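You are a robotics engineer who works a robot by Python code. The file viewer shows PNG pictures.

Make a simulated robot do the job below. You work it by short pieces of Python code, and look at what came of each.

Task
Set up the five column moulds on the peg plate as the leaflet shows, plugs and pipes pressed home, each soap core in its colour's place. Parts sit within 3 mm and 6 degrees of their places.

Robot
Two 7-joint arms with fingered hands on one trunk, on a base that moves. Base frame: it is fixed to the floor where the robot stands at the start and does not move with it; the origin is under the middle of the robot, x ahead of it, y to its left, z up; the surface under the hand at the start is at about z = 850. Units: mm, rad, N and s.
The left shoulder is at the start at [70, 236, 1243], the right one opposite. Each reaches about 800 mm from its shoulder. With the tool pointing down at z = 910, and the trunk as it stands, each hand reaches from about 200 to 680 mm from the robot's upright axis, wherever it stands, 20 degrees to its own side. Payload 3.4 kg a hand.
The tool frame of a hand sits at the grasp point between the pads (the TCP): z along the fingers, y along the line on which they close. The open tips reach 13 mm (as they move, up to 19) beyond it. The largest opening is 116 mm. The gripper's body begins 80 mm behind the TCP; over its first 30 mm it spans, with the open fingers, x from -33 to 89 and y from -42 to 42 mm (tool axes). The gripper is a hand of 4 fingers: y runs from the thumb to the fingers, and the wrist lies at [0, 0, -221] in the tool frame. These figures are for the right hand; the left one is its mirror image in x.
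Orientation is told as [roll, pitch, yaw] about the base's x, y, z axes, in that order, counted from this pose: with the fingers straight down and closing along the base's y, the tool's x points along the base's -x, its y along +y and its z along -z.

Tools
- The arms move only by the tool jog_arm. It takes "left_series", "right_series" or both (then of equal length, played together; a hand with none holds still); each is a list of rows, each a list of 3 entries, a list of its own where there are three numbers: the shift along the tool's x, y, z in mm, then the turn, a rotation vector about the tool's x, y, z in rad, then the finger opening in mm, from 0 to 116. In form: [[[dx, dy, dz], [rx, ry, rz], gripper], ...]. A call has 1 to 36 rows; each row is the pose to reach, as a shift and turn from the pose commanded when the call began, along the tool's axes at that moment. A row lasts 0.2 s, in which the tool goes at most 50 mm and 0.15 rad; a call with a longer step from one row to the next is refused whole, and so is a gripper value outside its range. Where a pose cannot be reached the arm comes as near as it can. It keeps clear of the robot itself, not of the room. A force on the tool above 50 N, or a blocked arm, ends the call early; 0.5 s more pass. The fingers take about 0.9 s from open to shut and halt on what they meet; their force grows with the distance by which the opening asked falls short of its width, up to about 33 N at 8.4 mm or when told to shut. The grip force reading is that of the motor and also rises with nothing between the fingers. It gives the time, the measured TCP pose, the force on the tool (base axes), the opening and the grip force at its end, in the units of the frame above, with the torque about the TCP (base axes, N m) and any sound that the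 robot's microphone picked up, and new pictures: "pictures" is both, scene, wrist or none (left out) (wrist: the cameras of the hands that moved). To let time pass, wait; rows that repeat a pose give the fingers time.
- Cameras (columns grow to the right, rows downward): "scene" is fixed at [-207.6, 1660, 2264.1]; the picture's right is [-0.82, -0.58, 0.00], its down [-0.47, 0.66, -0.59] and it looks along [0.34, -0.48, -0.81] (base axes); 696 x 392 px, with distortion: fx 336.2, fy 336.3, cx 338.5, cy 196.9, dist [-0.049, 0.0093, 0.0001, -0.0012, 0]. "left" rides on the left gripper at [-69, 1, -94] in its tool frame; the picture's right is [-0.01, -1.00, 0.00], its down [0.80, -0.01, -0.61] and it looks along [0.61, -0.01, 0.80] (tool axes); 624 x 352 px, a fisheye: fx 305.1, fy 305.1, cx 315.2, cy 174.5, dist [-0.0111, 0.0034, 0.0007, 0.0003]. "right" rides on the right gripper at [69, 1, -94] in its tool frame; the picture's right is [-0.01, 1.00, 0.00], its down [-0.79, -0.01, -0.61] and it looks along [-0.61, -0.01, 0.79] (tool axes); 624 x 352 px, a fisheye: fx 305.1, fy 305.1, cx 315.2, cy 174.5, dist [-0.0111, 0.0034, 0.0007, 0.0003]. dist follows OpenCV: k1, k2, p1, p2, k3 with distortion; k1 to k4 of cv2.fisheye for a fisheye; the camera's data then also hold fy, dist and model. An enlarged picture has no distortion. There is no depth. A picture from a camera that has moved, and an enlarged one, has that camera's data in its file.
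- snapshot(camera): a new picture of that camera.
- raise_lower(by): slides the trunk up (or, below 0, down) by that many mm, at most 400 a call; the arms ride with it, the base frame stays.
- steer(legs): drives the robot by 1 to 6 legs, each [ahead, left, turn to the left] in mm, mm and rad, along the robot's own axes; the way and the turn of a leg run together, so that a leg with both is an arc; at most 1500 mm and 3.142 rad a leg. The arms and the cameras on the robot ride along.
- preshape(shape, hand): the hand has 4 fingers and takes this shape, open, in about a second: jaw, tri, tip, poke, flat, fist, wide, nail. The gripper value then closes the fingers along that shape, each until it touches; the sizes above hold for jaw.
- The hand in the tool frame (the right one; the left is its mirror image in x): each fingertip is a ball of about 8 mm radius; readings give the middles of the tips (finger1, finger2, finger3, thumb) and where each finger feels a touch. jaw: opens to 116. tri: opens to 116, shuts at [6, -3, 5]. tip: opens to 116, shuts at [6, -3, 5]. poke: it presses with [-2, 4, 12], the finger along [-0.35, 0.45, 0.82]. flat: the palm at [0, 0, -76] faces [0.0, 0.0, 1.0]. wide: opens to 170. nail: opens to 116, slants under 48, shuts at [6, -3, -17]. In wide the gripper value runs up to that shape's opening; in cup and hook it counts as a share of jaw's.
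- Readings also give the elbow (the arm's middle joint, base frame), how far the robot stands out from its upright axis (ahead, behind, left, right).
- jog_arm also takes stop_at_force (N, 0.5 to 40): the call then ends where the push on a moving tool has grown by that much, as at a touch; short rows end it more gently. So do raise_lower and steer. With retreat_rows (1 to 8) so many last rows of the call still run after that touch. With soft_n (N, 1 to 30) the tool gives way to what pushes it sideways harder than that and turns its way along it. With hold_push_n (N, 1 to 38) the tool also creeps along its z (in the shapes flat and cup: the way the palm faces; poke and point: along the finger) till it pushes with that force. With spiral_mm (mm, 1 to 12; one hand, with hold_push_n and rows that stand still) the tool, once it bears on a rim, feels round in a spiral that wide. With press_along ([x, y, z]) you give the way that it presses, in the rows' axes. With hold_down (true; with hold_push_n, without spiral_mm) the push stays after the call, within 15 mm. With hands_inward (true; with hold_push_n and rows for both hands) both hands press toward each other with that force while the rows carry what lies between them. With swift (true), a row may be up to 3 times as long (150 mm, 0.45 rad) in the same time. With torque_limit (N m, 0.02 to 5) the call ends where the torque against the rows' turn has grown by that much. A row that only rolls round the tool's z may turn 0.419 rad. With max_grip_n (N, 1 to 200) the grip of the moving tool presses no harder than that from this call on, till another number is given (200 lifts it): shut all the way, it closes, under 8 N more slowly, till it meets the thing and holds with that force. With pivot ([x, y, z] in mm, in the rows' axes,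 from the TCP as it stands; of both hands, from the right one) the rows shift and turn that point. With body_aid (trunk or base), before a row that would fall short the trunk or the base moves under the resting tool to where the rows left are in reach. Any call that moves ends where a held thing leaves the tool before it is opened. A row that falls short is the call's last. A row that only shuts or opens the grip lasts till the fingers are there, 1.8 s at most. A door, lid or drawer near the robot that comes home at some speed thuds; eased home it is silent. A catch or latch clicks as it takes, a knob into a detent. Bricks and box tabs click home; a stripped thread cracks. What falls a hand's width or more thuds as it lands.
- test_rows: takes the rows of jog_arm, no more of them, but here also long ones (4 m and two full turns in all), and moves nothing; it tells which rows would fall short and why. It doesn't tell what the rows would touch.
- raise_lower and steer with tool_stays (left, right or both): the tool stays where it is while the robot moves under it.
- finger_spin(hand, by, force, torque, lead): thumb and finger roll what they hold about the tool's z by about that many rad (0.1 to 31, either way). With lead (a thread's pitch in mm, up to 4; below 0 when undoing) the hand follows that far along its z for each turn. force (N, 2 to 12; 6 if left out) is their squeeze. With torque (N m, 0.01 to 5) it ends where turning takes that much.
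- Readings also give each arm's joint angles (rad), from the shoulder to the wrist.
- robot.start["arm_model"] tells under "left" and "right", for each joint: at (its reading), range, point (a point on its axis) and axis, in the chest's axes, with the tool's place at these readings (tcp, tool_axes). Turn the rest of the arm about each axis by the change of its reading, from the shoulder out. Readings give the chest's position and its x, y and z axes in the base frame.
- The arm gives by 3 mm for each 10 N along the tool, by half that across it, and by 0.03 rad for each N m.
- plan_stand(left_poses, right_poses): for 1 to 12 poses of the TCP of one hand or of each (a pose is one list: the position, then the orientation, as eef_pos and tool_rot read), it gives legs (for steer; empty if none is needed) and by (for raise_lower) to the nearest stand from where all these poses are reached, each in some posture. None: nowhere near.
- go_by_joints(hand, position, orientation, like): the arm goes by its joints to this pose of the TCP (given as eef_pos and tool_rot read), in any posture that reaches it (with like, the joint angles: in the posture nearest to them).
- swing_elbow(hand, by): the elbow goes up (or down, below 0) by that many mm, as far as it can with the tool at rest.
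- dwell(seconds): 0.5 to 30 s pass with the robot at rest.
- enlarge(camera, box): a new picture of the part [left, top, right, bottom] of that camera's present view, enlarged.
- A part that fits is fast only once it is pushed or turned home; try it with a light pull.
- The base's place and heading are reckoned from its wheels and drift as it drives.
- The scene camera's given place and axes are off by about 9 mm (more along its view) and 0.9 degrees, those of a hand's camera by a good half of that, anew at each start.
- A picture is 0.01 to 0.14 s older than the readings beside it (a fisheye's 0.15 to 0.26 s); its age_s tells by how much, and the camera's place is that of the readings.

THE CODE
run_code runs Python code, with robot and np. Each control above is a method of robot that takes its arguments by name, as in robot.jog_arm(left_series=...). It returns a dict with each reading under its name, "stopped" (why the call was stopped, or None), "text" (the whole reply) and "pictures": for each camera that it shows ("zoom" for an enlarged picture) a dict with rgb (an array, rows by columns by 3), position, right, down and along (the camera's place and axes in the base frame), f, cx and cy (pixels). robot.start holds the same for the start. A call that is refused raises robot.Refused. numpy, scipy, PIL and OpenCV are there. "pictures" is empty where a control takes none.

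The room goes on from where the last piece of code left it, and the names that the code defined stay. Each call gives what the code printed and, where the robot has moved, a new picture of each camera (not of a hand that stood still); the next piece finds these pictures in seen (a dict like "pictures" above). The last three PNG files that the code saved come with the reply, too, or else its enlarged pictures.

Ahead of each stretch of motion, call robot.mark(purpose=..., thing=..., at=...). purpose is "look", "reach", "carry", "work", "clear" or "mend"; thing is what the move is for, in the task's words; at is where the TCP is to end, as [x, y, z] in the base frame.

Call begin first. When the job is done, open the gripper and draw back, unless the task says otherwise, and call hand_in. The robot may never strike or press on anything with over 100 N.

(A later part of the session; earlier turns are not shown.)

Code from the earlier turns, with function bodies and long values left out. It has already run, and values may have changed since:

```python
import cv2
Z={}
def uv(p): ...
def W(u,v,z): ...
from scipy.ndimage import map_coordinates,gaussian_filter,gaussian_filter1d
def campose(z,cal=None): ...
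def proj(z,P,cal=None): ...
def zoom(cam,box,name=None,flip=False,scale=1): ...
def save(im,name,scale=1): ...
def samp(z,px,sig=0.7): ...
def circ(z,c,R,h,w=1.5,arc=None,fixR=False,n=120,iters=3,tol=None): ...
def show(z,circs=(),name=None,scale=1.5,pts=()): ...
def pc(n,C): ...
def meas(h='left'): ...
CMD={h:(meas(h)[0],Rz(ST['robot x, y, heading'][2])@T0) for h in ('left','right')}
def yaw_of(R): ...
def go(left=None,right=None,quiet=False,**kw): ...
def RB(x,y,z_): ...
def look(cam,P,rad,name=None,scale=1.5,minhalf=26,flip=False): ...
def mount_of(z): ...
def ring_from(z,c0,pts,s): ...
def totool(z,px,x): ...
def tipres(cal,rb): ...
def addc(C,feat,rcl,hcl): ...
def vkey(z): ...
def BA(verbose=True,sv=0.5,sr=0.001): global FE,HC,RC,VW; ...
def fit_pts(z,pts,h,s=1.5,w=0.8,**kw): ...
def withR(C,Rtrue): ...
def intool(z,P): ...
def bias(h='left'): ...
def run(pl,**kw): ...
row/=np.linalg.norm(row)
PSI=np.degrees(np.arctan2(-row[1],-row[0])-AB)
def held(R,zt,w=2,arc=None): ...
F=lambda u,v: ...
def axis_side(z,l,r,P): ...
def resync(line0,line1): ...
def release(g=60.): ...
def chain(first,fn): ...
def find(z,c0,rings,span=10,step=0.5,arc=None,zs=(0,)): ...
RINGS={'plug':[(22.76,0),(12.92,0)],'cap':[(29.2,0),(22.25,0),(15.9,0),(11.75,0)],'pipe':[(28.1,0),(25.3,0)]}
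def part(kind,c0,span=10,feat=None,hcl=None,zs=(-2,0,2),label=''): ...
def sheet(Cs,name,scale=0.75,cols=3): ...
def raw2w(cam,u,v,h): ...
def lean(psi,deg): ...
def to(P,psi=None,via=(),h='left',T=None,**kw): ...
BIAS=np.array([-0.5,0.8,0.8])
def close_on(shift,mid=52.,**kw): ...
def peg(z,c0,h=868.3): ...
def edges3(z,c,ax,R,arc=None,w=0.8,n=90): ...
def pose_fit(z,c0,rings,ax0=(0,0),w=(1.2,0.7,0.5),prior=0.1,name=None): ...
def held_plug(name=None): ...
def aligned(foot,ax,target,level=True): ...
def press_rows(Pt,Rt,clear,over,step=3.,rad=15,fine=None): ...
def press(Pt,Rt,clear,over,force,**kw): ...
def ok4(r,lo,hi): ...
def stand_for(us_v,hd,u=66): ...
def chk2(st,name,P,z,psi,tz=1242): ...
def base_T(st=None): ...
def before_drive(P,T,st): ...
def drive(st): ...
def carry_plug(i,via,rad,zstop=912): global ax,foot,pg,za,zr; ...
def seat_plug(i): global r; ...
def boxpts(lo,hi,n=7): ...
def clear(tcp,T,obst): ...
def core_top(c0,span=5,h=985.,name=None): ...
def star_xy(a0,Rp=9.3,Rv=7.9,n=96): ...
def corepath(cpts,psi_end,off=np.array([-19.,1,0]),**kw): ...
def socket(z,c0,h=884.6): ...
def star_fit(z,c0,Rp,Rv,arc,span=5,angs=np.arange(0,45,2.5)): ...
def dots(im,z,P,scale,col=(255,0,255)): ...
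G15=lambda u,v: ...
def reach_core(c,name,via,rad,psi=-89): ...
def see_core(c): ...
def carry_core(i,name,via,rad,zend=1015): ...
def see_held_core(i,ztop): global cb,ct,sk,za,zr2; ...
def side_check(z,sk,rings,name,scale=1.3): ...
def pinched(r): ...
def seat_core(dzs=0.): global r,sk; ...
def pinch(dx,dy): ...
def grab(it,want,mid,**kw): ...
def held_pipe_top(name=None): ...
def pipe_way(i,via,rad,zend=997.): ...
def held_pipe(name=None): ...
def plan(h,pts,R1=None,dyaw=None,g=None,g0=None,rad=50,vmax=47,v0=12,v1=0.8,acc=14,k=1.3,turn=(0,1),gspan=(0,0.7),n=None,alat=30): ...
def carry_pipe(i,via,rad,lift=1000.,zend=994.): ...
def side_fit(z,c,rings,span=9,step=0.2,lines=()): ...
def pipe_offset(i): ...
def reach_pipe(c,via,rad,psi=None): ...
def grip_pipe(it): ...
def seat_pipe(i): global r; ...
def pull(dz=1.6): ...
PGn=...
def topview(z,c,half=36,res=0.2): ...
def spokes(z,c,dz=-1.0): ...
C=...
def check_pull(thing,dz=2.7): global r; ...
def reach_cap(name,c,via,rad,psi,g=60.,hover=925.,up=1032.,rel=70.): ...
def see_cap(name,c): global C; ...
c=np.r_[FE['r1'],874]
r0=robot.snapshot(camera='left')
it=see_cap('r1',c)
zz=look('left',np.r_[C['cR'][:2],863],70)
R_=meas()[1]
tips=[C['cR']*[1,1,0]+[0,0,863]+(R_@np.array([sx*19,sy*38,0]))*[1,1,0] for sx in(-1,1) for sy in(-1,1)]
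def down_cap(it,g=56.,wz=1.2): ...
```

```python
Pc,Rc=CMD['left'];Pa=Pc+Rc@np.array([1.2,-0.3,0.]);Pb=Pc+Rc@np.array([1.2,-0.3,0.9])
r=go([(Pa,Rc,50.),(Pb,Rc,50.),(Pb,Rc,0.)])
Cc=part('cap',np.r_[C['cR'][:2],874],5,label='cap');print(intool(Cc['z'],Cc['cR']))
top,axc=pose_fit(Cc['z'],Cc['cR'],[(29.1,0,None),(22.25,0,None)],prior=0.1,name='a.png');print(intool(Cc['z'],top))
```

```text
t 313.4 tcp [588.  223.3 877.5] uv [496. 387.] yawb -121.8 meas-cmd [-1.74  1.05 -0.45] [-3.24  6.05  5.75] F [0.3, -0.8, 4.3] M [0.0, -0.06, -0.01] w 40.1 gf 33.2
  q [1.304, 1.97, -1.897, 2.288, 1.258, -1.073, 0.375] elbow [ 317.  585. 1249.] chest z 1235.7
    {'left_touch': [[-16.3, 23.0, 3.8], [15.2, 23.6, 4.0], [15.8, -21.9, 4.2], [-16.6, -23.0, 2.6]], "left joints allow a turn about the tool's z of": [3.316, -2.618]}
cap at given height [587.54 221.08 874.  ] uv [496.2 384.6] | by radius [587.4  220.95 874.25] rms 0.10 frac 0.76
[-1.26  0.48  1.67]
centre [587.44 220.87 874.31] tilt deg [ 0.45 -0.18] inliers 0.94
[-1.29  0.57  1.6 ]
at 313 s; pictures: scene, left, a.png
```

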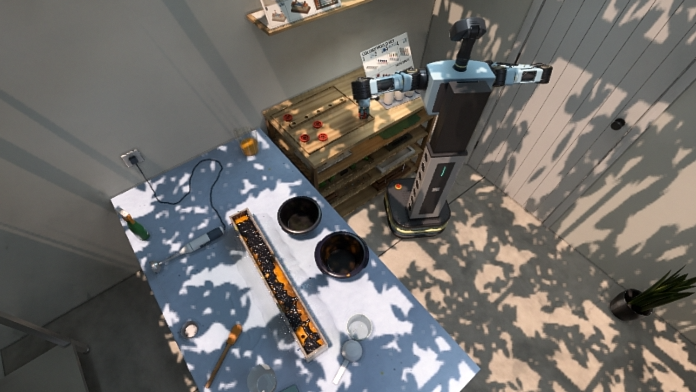

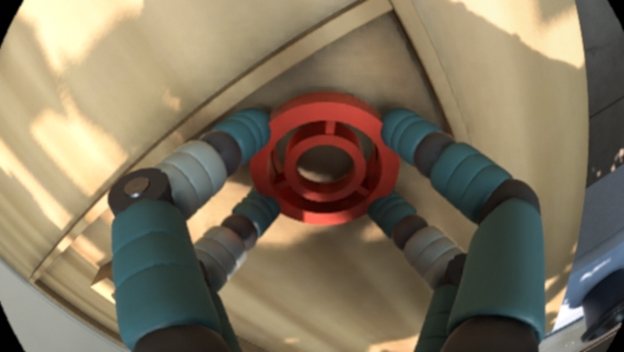

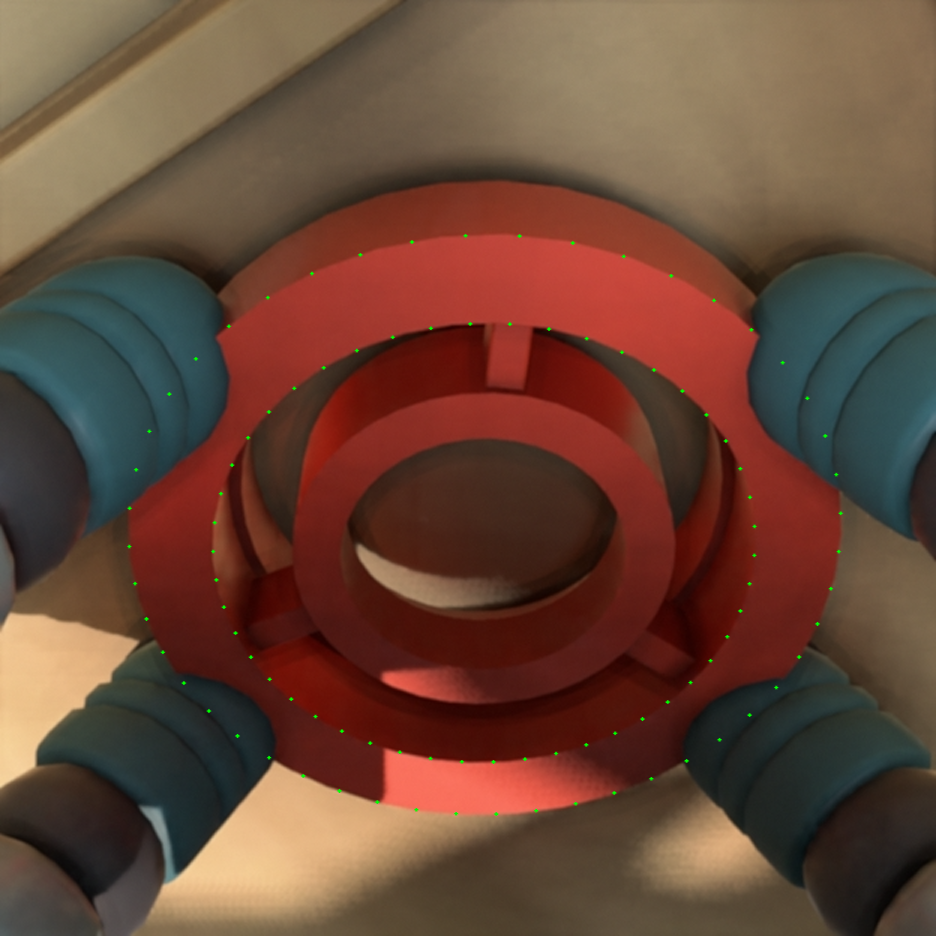

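```python
def carry_cap(i,via,rad,lift=940.,zend=1023.):
    P=CMD['left'][0]+BIAS
    pl=to(np.r_[PGn[i][:2],zend],psi=PSI,via=[np.r_[P[:2],lift]]+via+[np.r_[PGn[i][:2],1042]+25*np.r_[row[:2],0]],rad=[25]+rad+[20],turn=(0.08,0.75),v0=6,vmax=46,acc=12,alat=22)
    print(len(pl));print(np.array([uv(p[0]) for p in pl]).round(0).tolist())
    robot.mark(purpose='carry',thing='red cap',at=np.r_[PGn[i][:2],1000].tolist())
    return run(pl)
r=carry_cap(4,[W(515,275,1042)],[60])
P=meas()[0]
zl=look('left',[P-[0,0,2],np.r_[PGn[4][:2],985]],36,'a.png',scale=1.4)
zr=look('right',[P-[0,0,2],np.r_[PGn[4][:2],990]],40,'b.png',flip=True,scale=1.4)
```

```text
19
[[498.0, 386.0, 890.0], [498.0, 386.0, 913.0], [499.0, 378.0, 945.0], [504.0, 350.0, 973.0], [509.0, 316.0, 1003.0], [512.0, 278.0, 1028.0], [511.0, 234.0, 1040.0], [505.0, 189.0, 1041.0], [500.0, 144.0, 1041.0], [494.0, 99.0, 1041.0], [489.0, 53.0, 1041.0], [484.0, 8.0, 1041.0], [478.0, -37.0, 1041.0], [473.0, -83.0, 1041.0], [468.0, -122.0, 1041.0], [464.0, -150.0, 1036.0], [463.0, -163.0, 1027.0], [462.0, -168.0, 1023.0], [462.0, -169.0, 1022.0]]
t 318.8 tcp [ 392.8 -300.3 1021.8] uv [ 464. -171.] yawb -97.4 meas-cmd [ 1.4  -2.36 -0.4 ] [-3.6   6.98  5.  ] F [-0.4, 0.0, -0.6] M [-0.03, -0.04, 0.01] w 39.3 gf 33.4
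  q [1.566, -0.047, -1.55, 1.051, 1.559, -1.578, 1.52] elbow [ 457.  141. 1238.] chest z 1239.0
    {'left_touch': [[-17.8, 23.2, 4.7], [16.3, 21.7, 4.7], [15.7, -22.2, 3.8], [-17.7, -22.5, 2.9]], "left joints allow a turn about the tool's z of": [4.363, -1.396]}
at 319 s; pictures: scene, left, a.png, b.png
```

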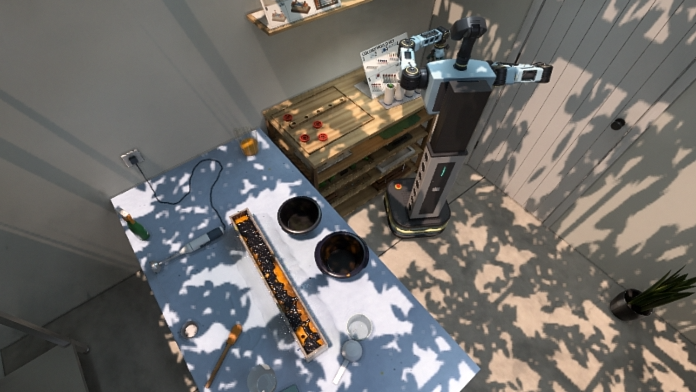

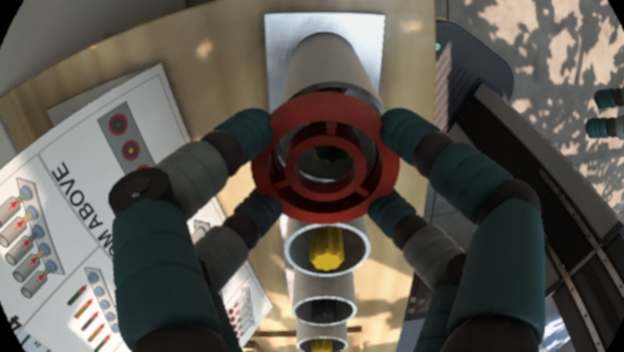

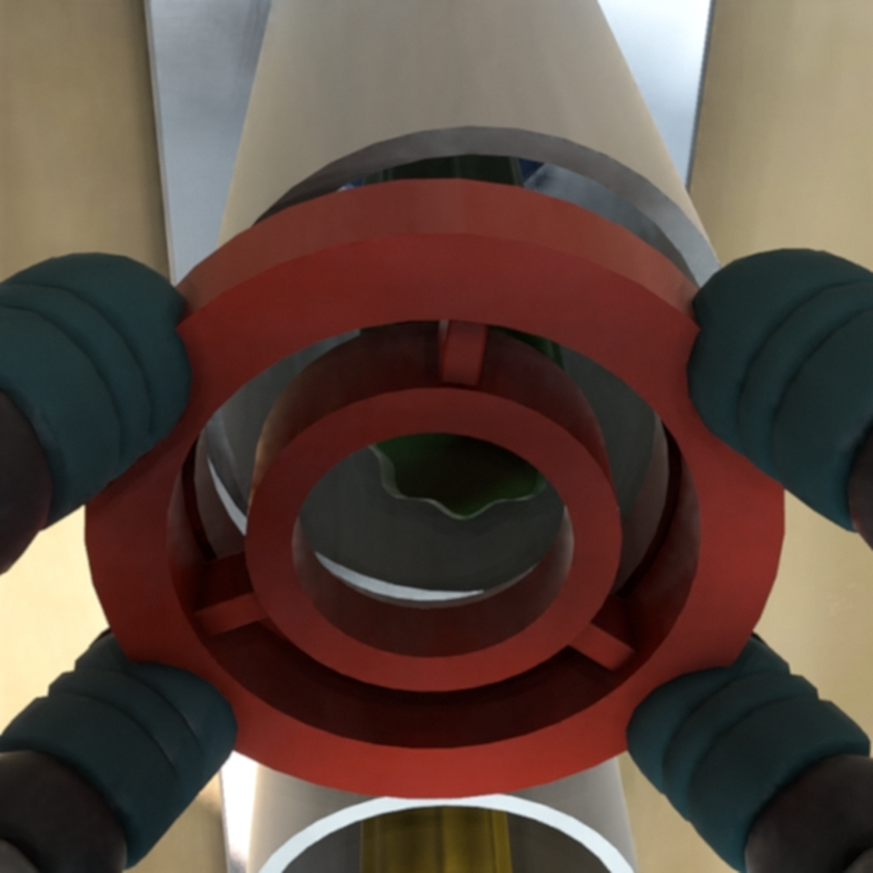

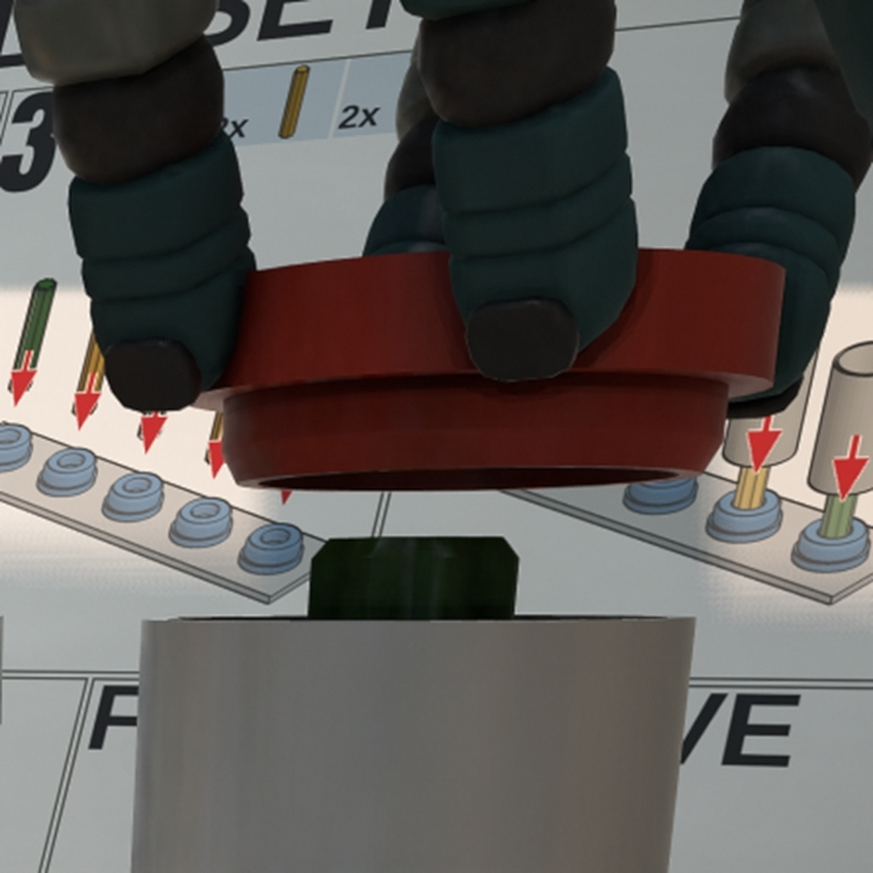

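```python
def sil(z,c,R,hs,span=8.,tolR=1.0):
    """offset across the line of sight (along e1) and radius of an upright cylinder's outline"""
    o=campose(z)[0];los=np.r_[(np.array(c)-o)[:2],0];los/=np.linalg.norm(los);e1=np.cross(los,[0,0,1.])
    s=np.arange(-R-span-2,R+span+2,0.05);P=np.array(c)[None,None,:]*[1,1,0]+s[None,:,None]*e1+np.array(hs,float)[:,None,None]*[0,0,1.]
    I=samp(z,proj(z,P.reshape(-1,3)).reshape(len(hs),len(s),2),0.8)
    G=np.sqrt(np.nan_to_num(np.linalg.norm(gaussian_filter1d(I,2.5,axis=1,order=1,mode='nearest'),axis=2))).mean(0)
    best=(-1,)
    for Rr in np.arange(R-tolR,R+tolR+.01,0.05):
        cs=np.arange(-span,span,0.05);sc=np.interp(cs-Rr,s,G)*np.interp(cs+Rr,s,G)
        if sc.max()>best[0]: best=(sc.max(),cs[sc.argmax()],Rr)
    _,d,Rr=best;pts=np.array([np.r_[c[:2],h]+(d+k*Rr)*e1 for h in hs for k in(-1,1)])
    return d,Rr,e1,pts
def vprof(z,c,off,h0,h1):
    o=campose(z)[0];los=np.r_[(np.array(c)-o)[:2],0];los/=np.linalg.norm(los)
    h=np.arange(h0,h1,0.05);out=0
    e1=np.cross(los,[0,0,1.])
    for a in(-0.15,0,0.15):
        P=np.r_[c[:2],0]-off*(np.cos(a)*los+np.sin(a)*e1)+h[:,None]*[0,0,1.];out=out+np.nan_to_num(np.linalg.norm(gaussian_filter1d(samp(z,proj(z,P),0.8),3,axis=0,order=1,mode='nearest'),axis=1))
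    from scipy.signal import find_peaks
    k,_=find_peaks(out,height=out.max()*0.12,distance=12);return [(round(h[j],2),round(out[j]*100,1)) for j in k]
P,R_=meas();tw=np.degrees(yaw_of(R_))
c0=find(zl,P-[0,0,2],RINGS['cap'][:2],4,0.4,zs=(-2,0,2))
top,axc=pose_fit(zl,c0,[(29.1,0,None),(22.25,0,None)],prior=0.1);print('cap in tool',intool(zl,top))
cp=find(zl,np.r_[PGn[4][:2],988.5],[(28.05,0),(25.25,0)],7,0.2,arc=(tw,35))
Cp=circ(zl,cp,28.05,988.5,w=0.5,arc=(tw,42),fixR=True);pc('pipe top',Cp)
show(zl,[Cp,(Cp['c'],25.25),(top,29.1)],'a.png',1.2)
c=np.r_[PGn[4][:2],988.]
print('pipe near edge',vprof(zr,c,28.05,980,995));print('core',vprof(zr,c,10,990,1003));print('cap',vprof(zr,top,29.1,1000,1028));print('spig',vprof(zr,top,24,1000,1015))
im=show(zr,[],None,1.2)
for nm,R,hs in(('pipe',28.05,np.arange(975,985,1.)),('core',10.6,np.arange(990.5,994,.5)),('spigot',25,np.arange(1006,1008.1,.5))):
    d,Rr,e1,pts=sil(zr,c,R,hs);print(nm,round(d,2),round(Rr,2));im=dots(im,zr,pts,1.2)
save(im[::-1,::-1],'b.png');print('left cam: cap-pipe',(top-Cp['c']),'along e1',(top-Cp['c'])@e1,'e1',e1)
```

```text
centre [ 392.15 -301.13 1019.77] tilt deg [1.14 0.36] inliers 0.87
cap in tool [-1.21  0.41  1.49]
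pipe top (array([ 388.93, -297.21,  988.5 ]), 'R 28.05 rms 0.03 frac 1.00')
pipe near edge [(np.float64(988.5), np.float32(22.6))]
core [(np.float64(996.15), np.float32(25.7)), (np.float64(1000.45), np.float32(30.1)), (np.float64(1002.35), np.float32(7.2))]
cap [(np.float64(1000.1), np.float32(18.7)), (np.float64(1001.85), np.float32(8.4)), (np.float64(1008.25), np.float32(2.8)), (np.float64(1009.15), np.float32(4.1)), (np.float64(1010.05), np.float32(6.7)), (np.float64(1020.25), np.float32(3.5)), (np.float64(1021.1), np.float32(2.9)), (np.float64(1025.8), np.float32(2.3))]
spig [(np.float64(1000.15), np.float32(27.3)), (np.float64(1002.0), np.float32(8.4)), (np.float64(1009.1), np.float32(4.5)), (np.float64(1010.3), np.float32(7.2))]
pipe 1.5 28.4
core 1.2 10.55
spigot 5.1 25.5
left cam: cap-pipe [ 3.22 -3.93 31.27] along e1 4.018864094231891 e1 [ 0.03 -1.    0.  ]
at 319 s; pictures: a.png, b.png
```

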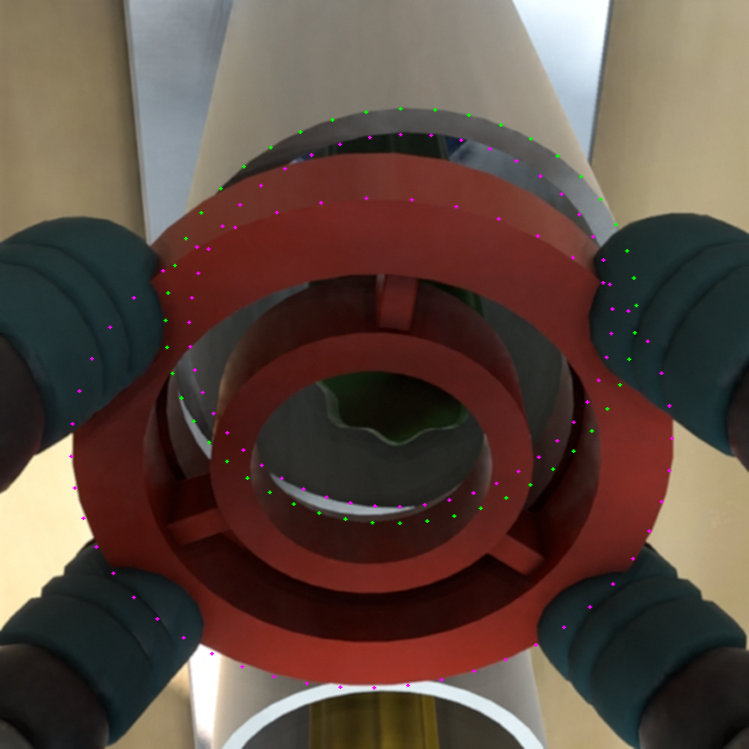

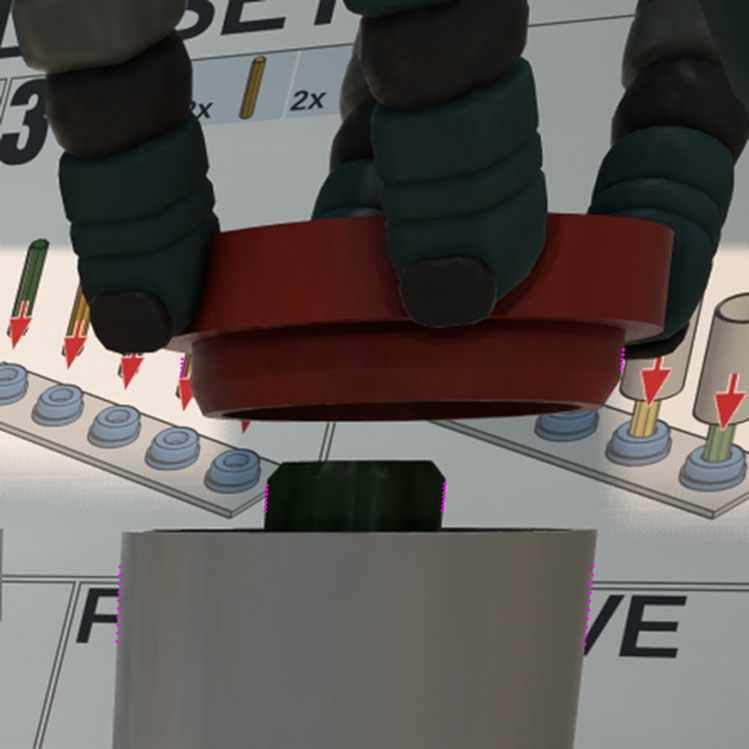

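```python
def seat_cap(top,axc,ptop,force=7,over=3.5):
    global r
    Pt,Rt=aligned(top,axc,np.array(ptop)+[0,0,10.5]);z0=meas()[0][2];want=CMD['left'][0][2]-Pt[2]
    robot.mark(purpose='carry',thing='red cap',at=(Pt+BIAS).tolist())
    r=press(Pt,Rt,clear=13,over=over,force=force,rad=5,fine=13);print('went',z0-meas()[0][2],'of',want)
    return look('right',[np.r_[ptop[:2],985],np.r_[ptop[:2],1000]],40,'a.png',flip=True,scale=1.3)
ptop=Cp['c']-0.12*e1
zr=seat_cap(top,axc,ptop)
zl=look('left',ptop+[0,0,10],36,'b.png',scale=1.3)
```

```text
t 320.9 tcp [ 390.1 -295.6  999.7] uv [ 460. -167.] yawb -97.3 meas-cmd [ 1.99 -1.68  0.27] [-4.74  4.71  5.96] F [3.0, -2.6, 3.8] M [0.06, 0.09, 0.02] w 39.1 gf 32.7
  q [1.532, -0.044, -1.576, 1.086, 1.522, -1.553, 1.553] elbow [ 461.  138. 1228.] chest z 1239.1
    {'left_touch': [[-17.5, 23.6, 4.5], [16.1, 21.4, 3.9], [15.2, -21.1, 4.0], [-17.2, -23.1, 3.4]], "left joints allow a turn about the tool's z of": [4.538, -1.396]}
  seat expected 1002.2301331267795 got 999.7 heard None
went 22.09999999999991 of 20.769866873220508
at 321 s; pictures: scene, left, a.png, b.png
```

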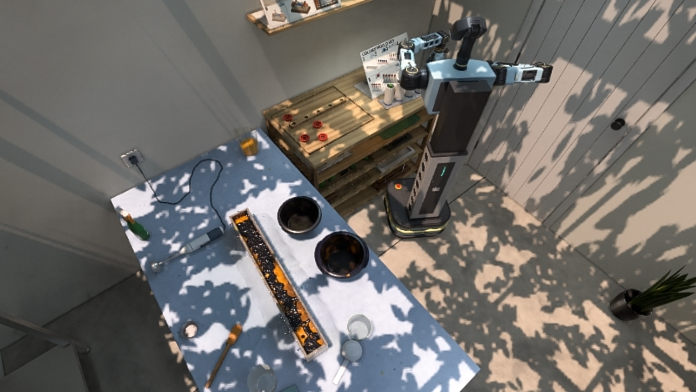

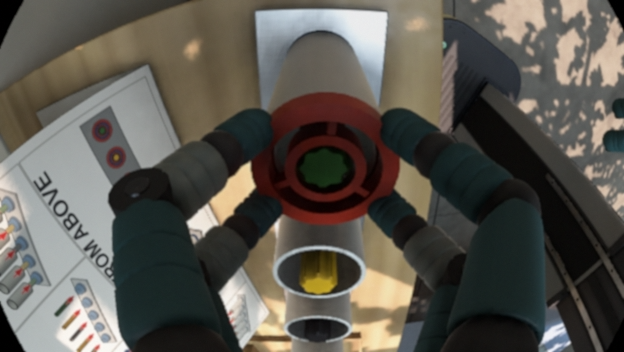

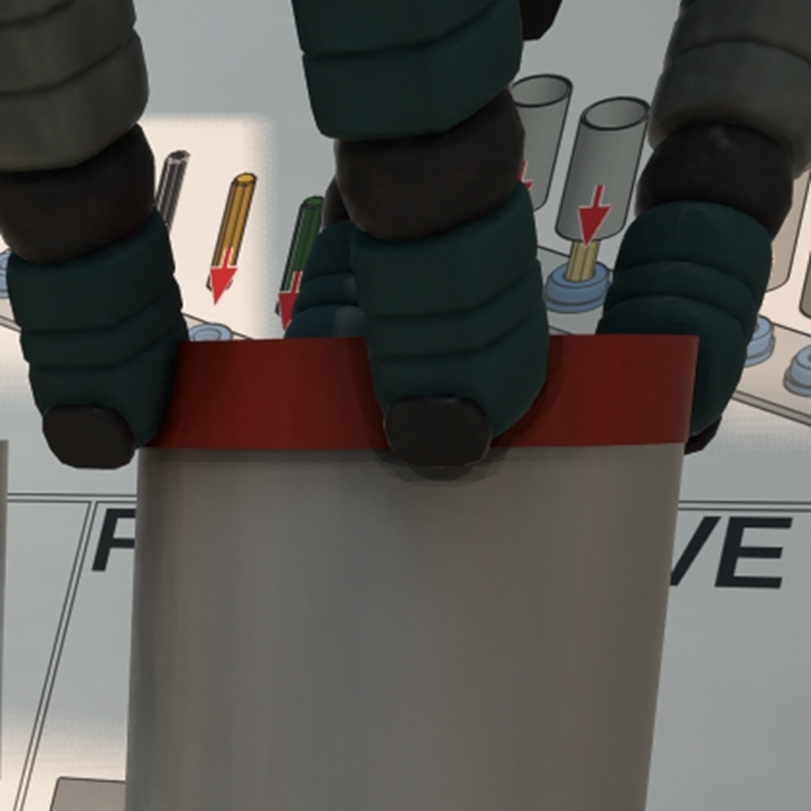

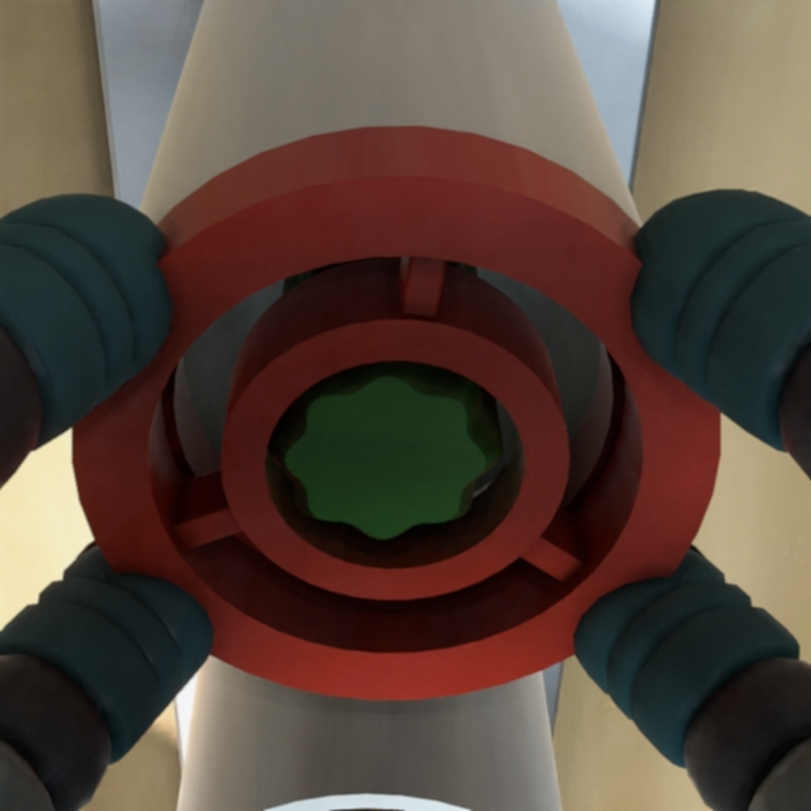

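```python
p=robot.snapshot(camera='right')['pictures']['right']['rgb'];save(cv2.resize(p[::-1,::-1].copy(),None,fx=2,fy=2,interpolation=cv2.INTER_CUBIC),'a.png')
zq=zoom('left',[0,130,150,300],'b.png',False,1.6)
print([k for k in Z])
```

```text
['r_plate', 'r_tray', 's_tray', 'l_base', 's_room', 's_base', 'r_leaf', 's_leaf', 's_shelf', 's_base2', 'r_top', 'l_base2', 'l1_r1', 'l1_p1', 'l1_y2', 'r_top2', 'r1_plate', 'l1_tray', 'l2_b4', 'l2_right', 'l2_all', 'tipL', 'tipR', 'r2_pegs', 'l3_b4', 'r_hand', 'l4_k', 'l4_y', 'l5_g', 'l5_y']
at 321 s; pictures: a.png, b.png
```

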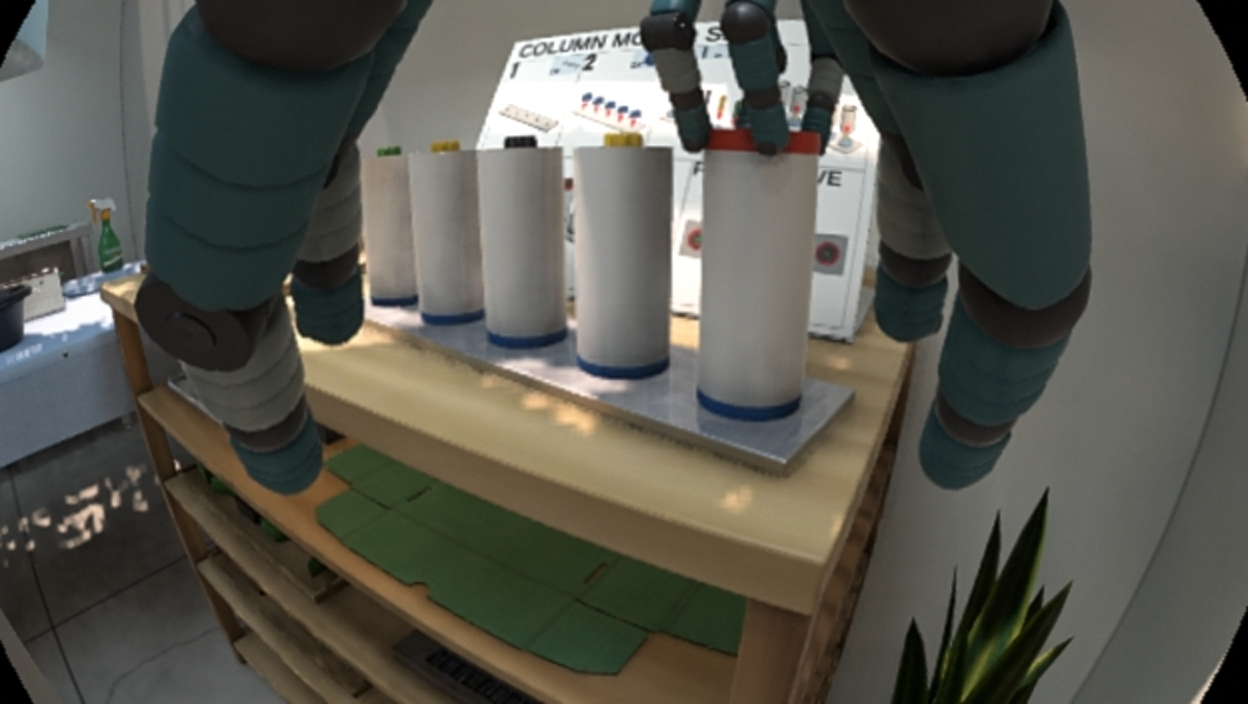

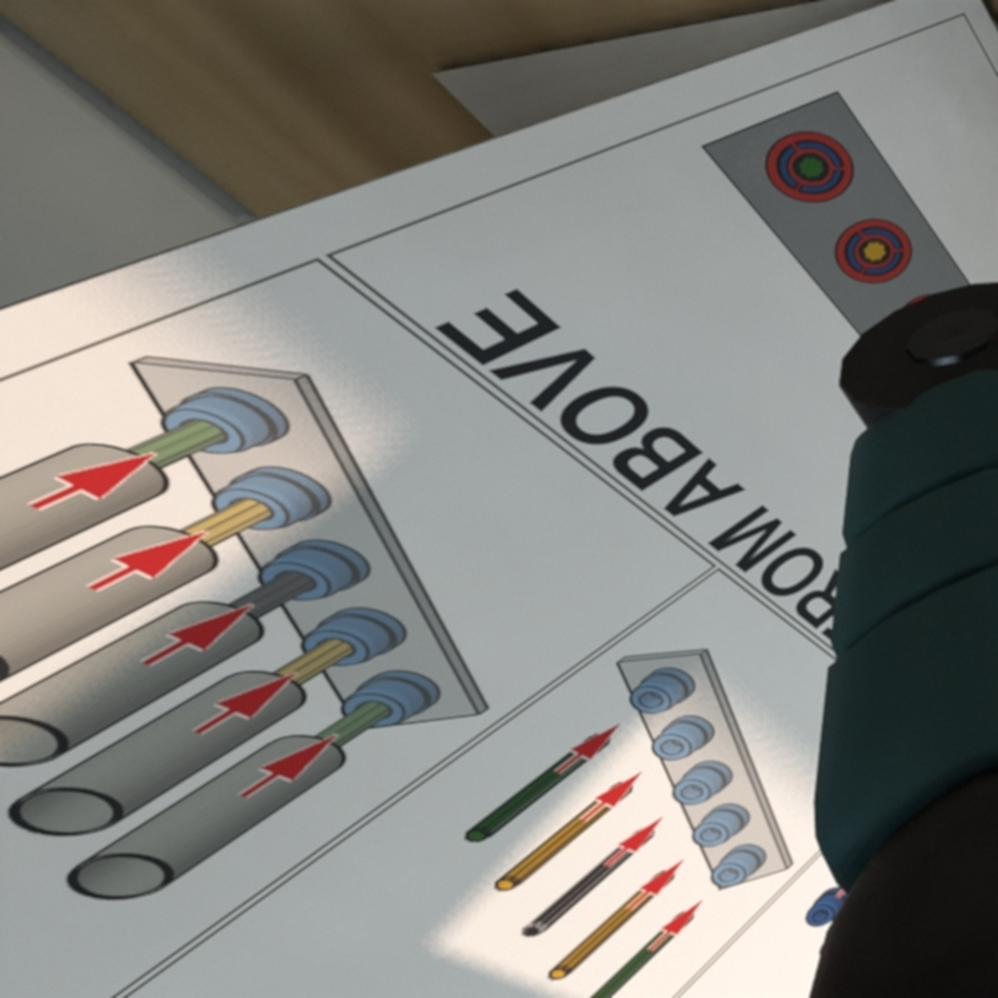

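```python
a=Z['r_leaf']['rgb'];save(cv2.resize(a[::-1,::-1].copy(),None,fx=2,fy=2,interpolation=cv2.INTER_CUBIC),'a.png')
zq=zoom('right',[200,230,290,320],'b.png',True,1.4)
```

```text
at 321 s; pictures: a.png, b.png
```

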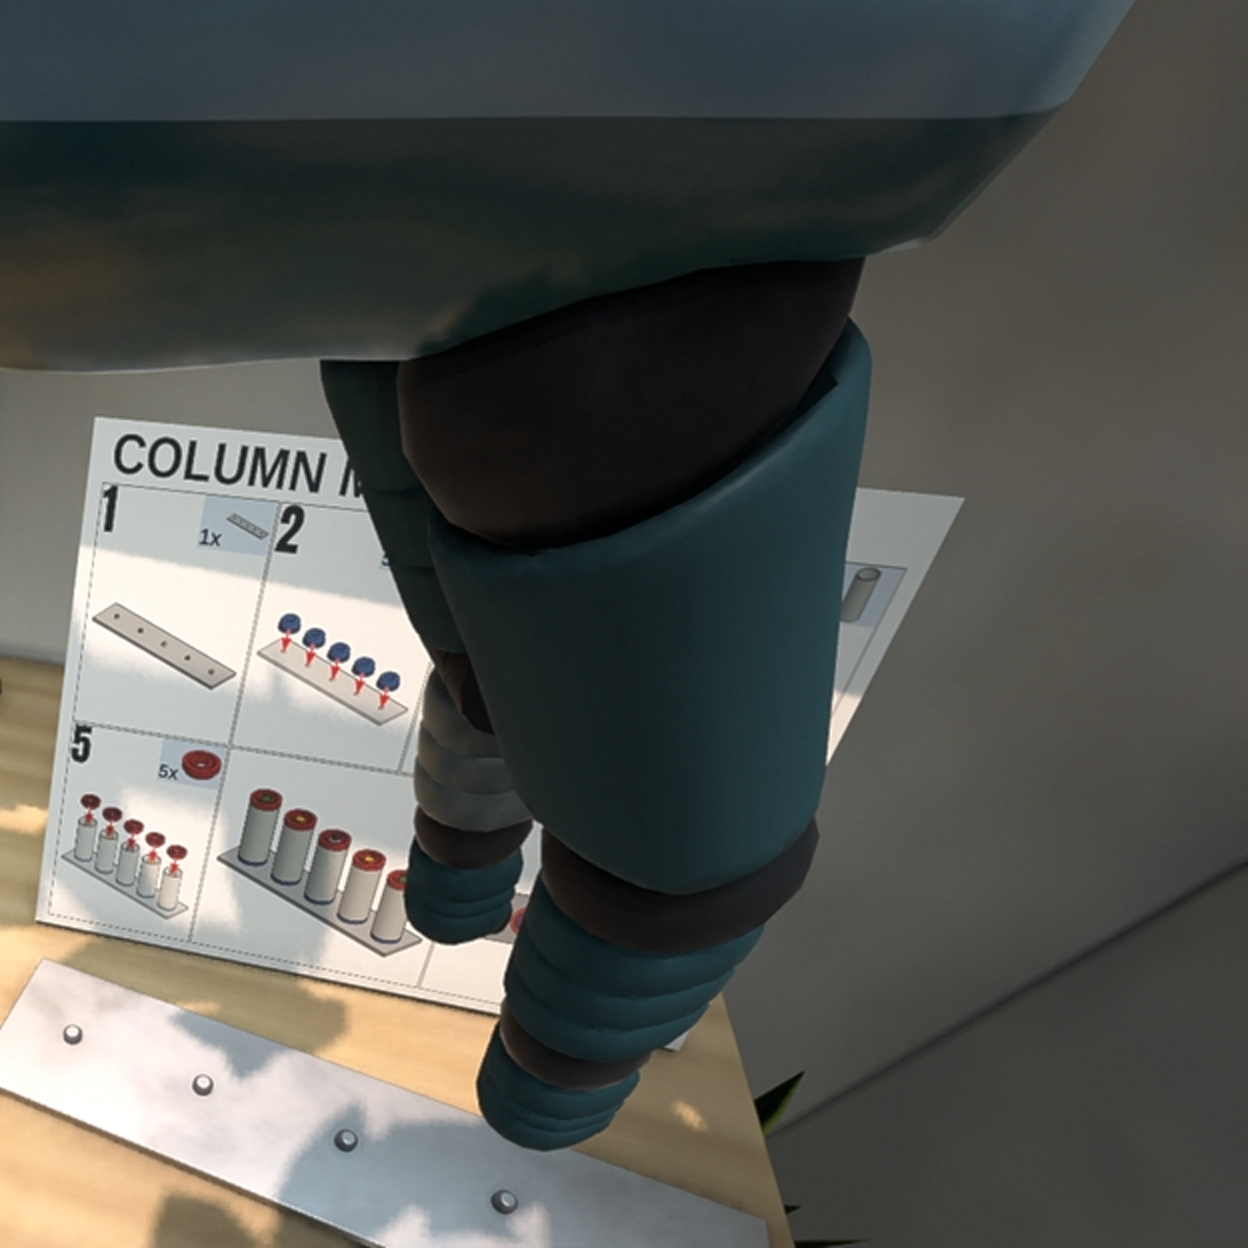

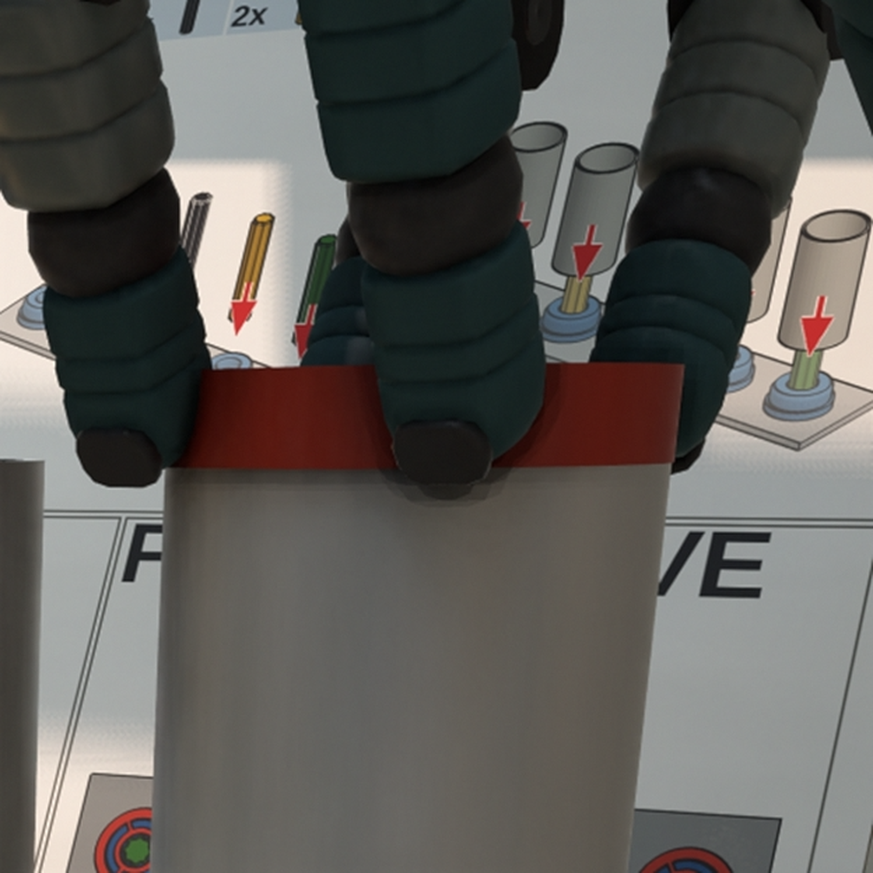

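```python
PT={4:ptop.copy()}
c=np.r_[762.0,458.0,874]
it=reach_cap('r4',c,[W(535,290,1032),W(590,645,990)],[120,40],-120,rel=62.,g=62.)
look('right',[np.r_[PGn[4][:2],985],np.r_[PGn[4][:2],1000]],40,'b.png',flip=True,scale=1.0)
```

```text
25
[[458.0, -166.0, 999.0], [459.0, -167.0, 1016.0], [463.0, -151.0, 1031.0], [469.0, -118.0, 1031.0], [476.0, -74.0, 1031.0], [484.0, -28.0, 1031.0], [491.0, 18.0, 1031.0], [499.0, 63.0, 1031.0], [506.0, 109.0, 1031.0], [514.0, 154.0, 1031.0], [521.0, 200.0, 1031.0], [528.0, 245.0, 1030.0], [536.0, 291.0, 1028.0], [543.0, 336.0, 1024.0], [550.0, 382.0, 1020.0], [557.0, 427.0, 1015.0], [564.0, 472.0, 1010.0], [571.0, 517.0, 1004.0], [578.0, 563.0, 999.0], [585.0, 608.0, 993.0], [590.0, 643.0, 975.0], [593.0, 655.0, 948.0], [593.0, 660.0, 931.0], [594.0, 661.0, 926.0], [594.0, 662.0, 924.0]]
t 328.6 tcp [760.2 459.1 921.2] uv [591. 663.] yawb -119.6 meas-cmd [-2.3  1.9 -3. ] [1.47 4.98 8.84] F [-0.5, -1.1, 0.5] M [0.0, -0.01, -0.02] w 62.1 gf 0.0
  q [1.552, 2.0, -1.883, 1.299, 1.672, -1.26, -0.686] elbow [ 311.  585. 1235.] chest z 1240.0
    {"left joints allow a turn about the tool's z of": [2.269, -3.665], 'heard': 'pop'}
r4 at given height [760.27 460.01 874.  ] uv [590.7 663.8] | by radius [760.5  460.24 873.38] rms 0.04 frac 0.97
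centre [760.53 460.27 873.3 ] tilt deg [0.03 0.07] inliers 0.99
in tool [ 2.24  0.89 45.87] [ 2.28  0.89 45.95] spoke (0, 3.9)
at 329 s; pictures: scene, left, a.png, b.png
```

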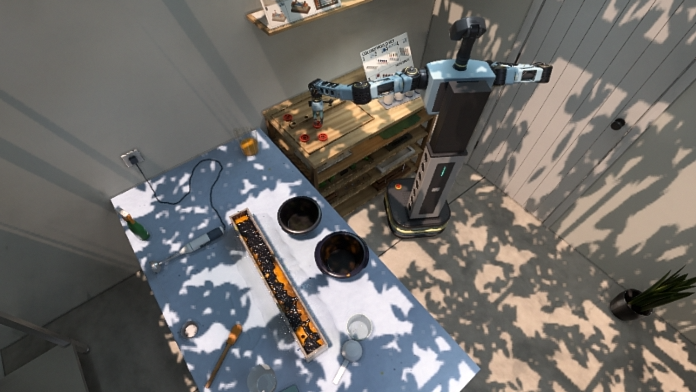

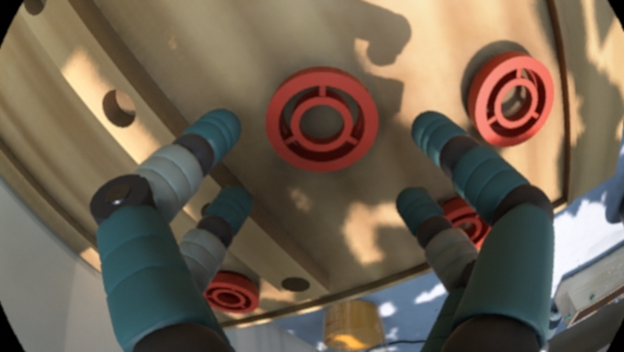

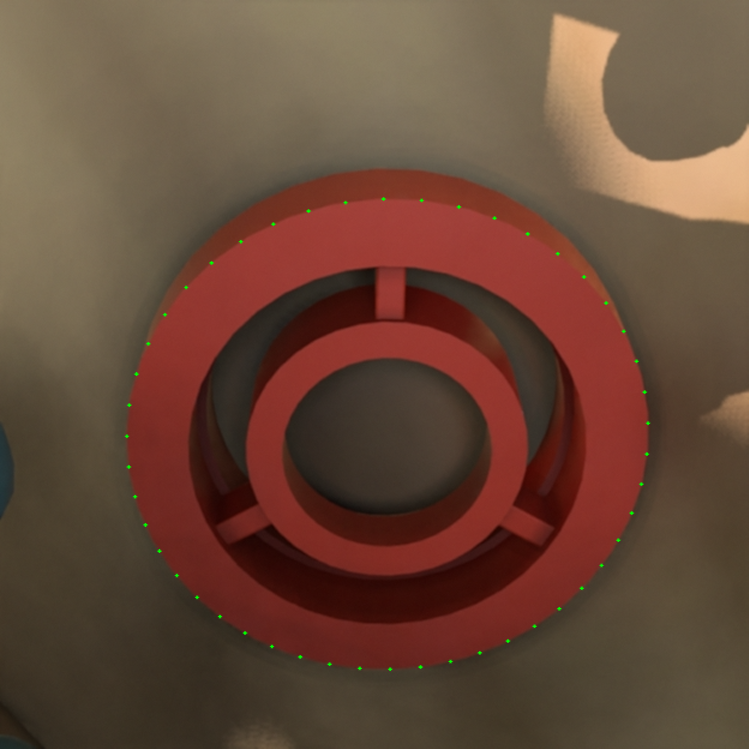

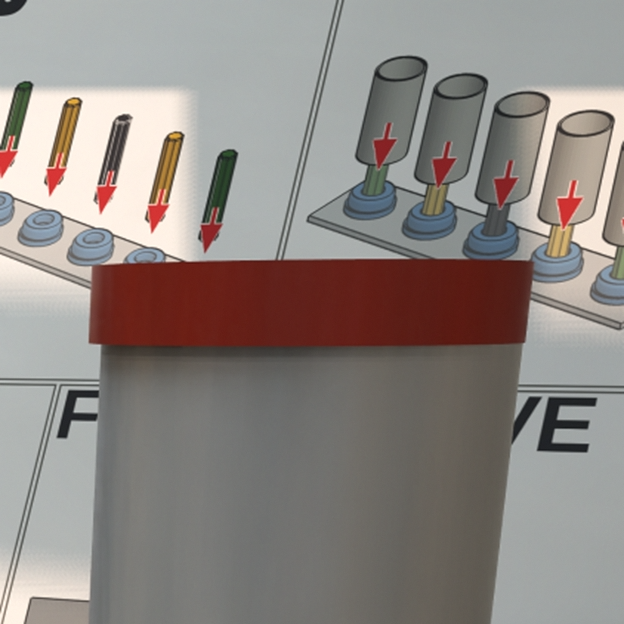

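```python
print(r['text'])
ims=[]
for i in range(5):
    zq=look('right',[np.r_[PGn[i][:2],862],np.r_[PGn[i][:2],880]],34);ims.append(zq['rgb'][::-1,::-1]);Z['foot%d_a'%i]=zq
ims.append(look('right',[np.r_[PGn[4][:2],862],np.r_[PGn[4][:2],1000]],36)['rgb'][::-1,::-1])
save(np.vstack([np.hstack(ims[:3]),np.hstack(ims[3:])]),'a.png')
save(cv2.resize(ims[4].copy(),None,fx=1.8,fy=1.8,interpolation=cv2.INTER_CUBIC),'b.png')
```

```text
clock: 320.9
left_eef_pos: [390.1, -295.6, 999.7]
left_tool_rot: [0.014, 0.006, -1.998]
left_wrist_force: [3.0, -2.6, 3.8]
left_moment: [0.06, 0.09, 0.02]
left_grip_width: 39.1
left_finger_force: 32.7
left_shape: jaw
left_fingertips: [[-19.3, 27.1, 4.1], [19.3, 24.5, 3.6], [19.3, -24.6, 4.1], [-19.9, -26.4, 2.5]]
left_touch: [[-17.5, 23.6, 4.5], [16.1, 21.4, 3.9], [15.2, -21.1, 4.0], [-17.2, -23.1, 3.4]]
left_joint angles: [1.532, -0.044, -1.576, 1.086, 1.522, -1.553, 1.553]
left_elbow: [481.3, -3.7, 1228.5]
right_eef_pos: [194.7, -278.4, 951.4]
right_tool_rot: [0.0, -0.562, 0.262]
right_wrist_force: [-0.3, -0.1, 0.5]
right_moment: [0.01, 0.0, -0.01]
right_grip_width: 115.9
right_finger_force: 0.1
right_shape: jaw
right_fingertips: [[18.6, 65.9, 4.5], [-18.9, 65.8, 4.6], [-19.2, -66.3, 5.3], [18.9, -66.4, 5.1]]
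right_joint angles: [1.061, 1.567, -1.463, 2.393, 1.456, -0.764, -1.918]
right_elbow: [-212.9, -284.8, 1230.0]
left joints allow a turn about the tool's z of: [4.538, -1.396]
trunk travel left (down, up): [-745.0, 195.0]
robot x, y, heading: [110.5, 122.8, -0.849]
stands out: [571.0, 263.0, 289.0, 576.0]
chest position: [109.6, 122.8, 1239.1]
chest axes: [[0.6594, -0.7518, -0.0023], [0.7518, 0.6594, 0.0015], [0.0004, -0.0027, 1.0]]
at 329 s; pictures: a.png, b.png
```

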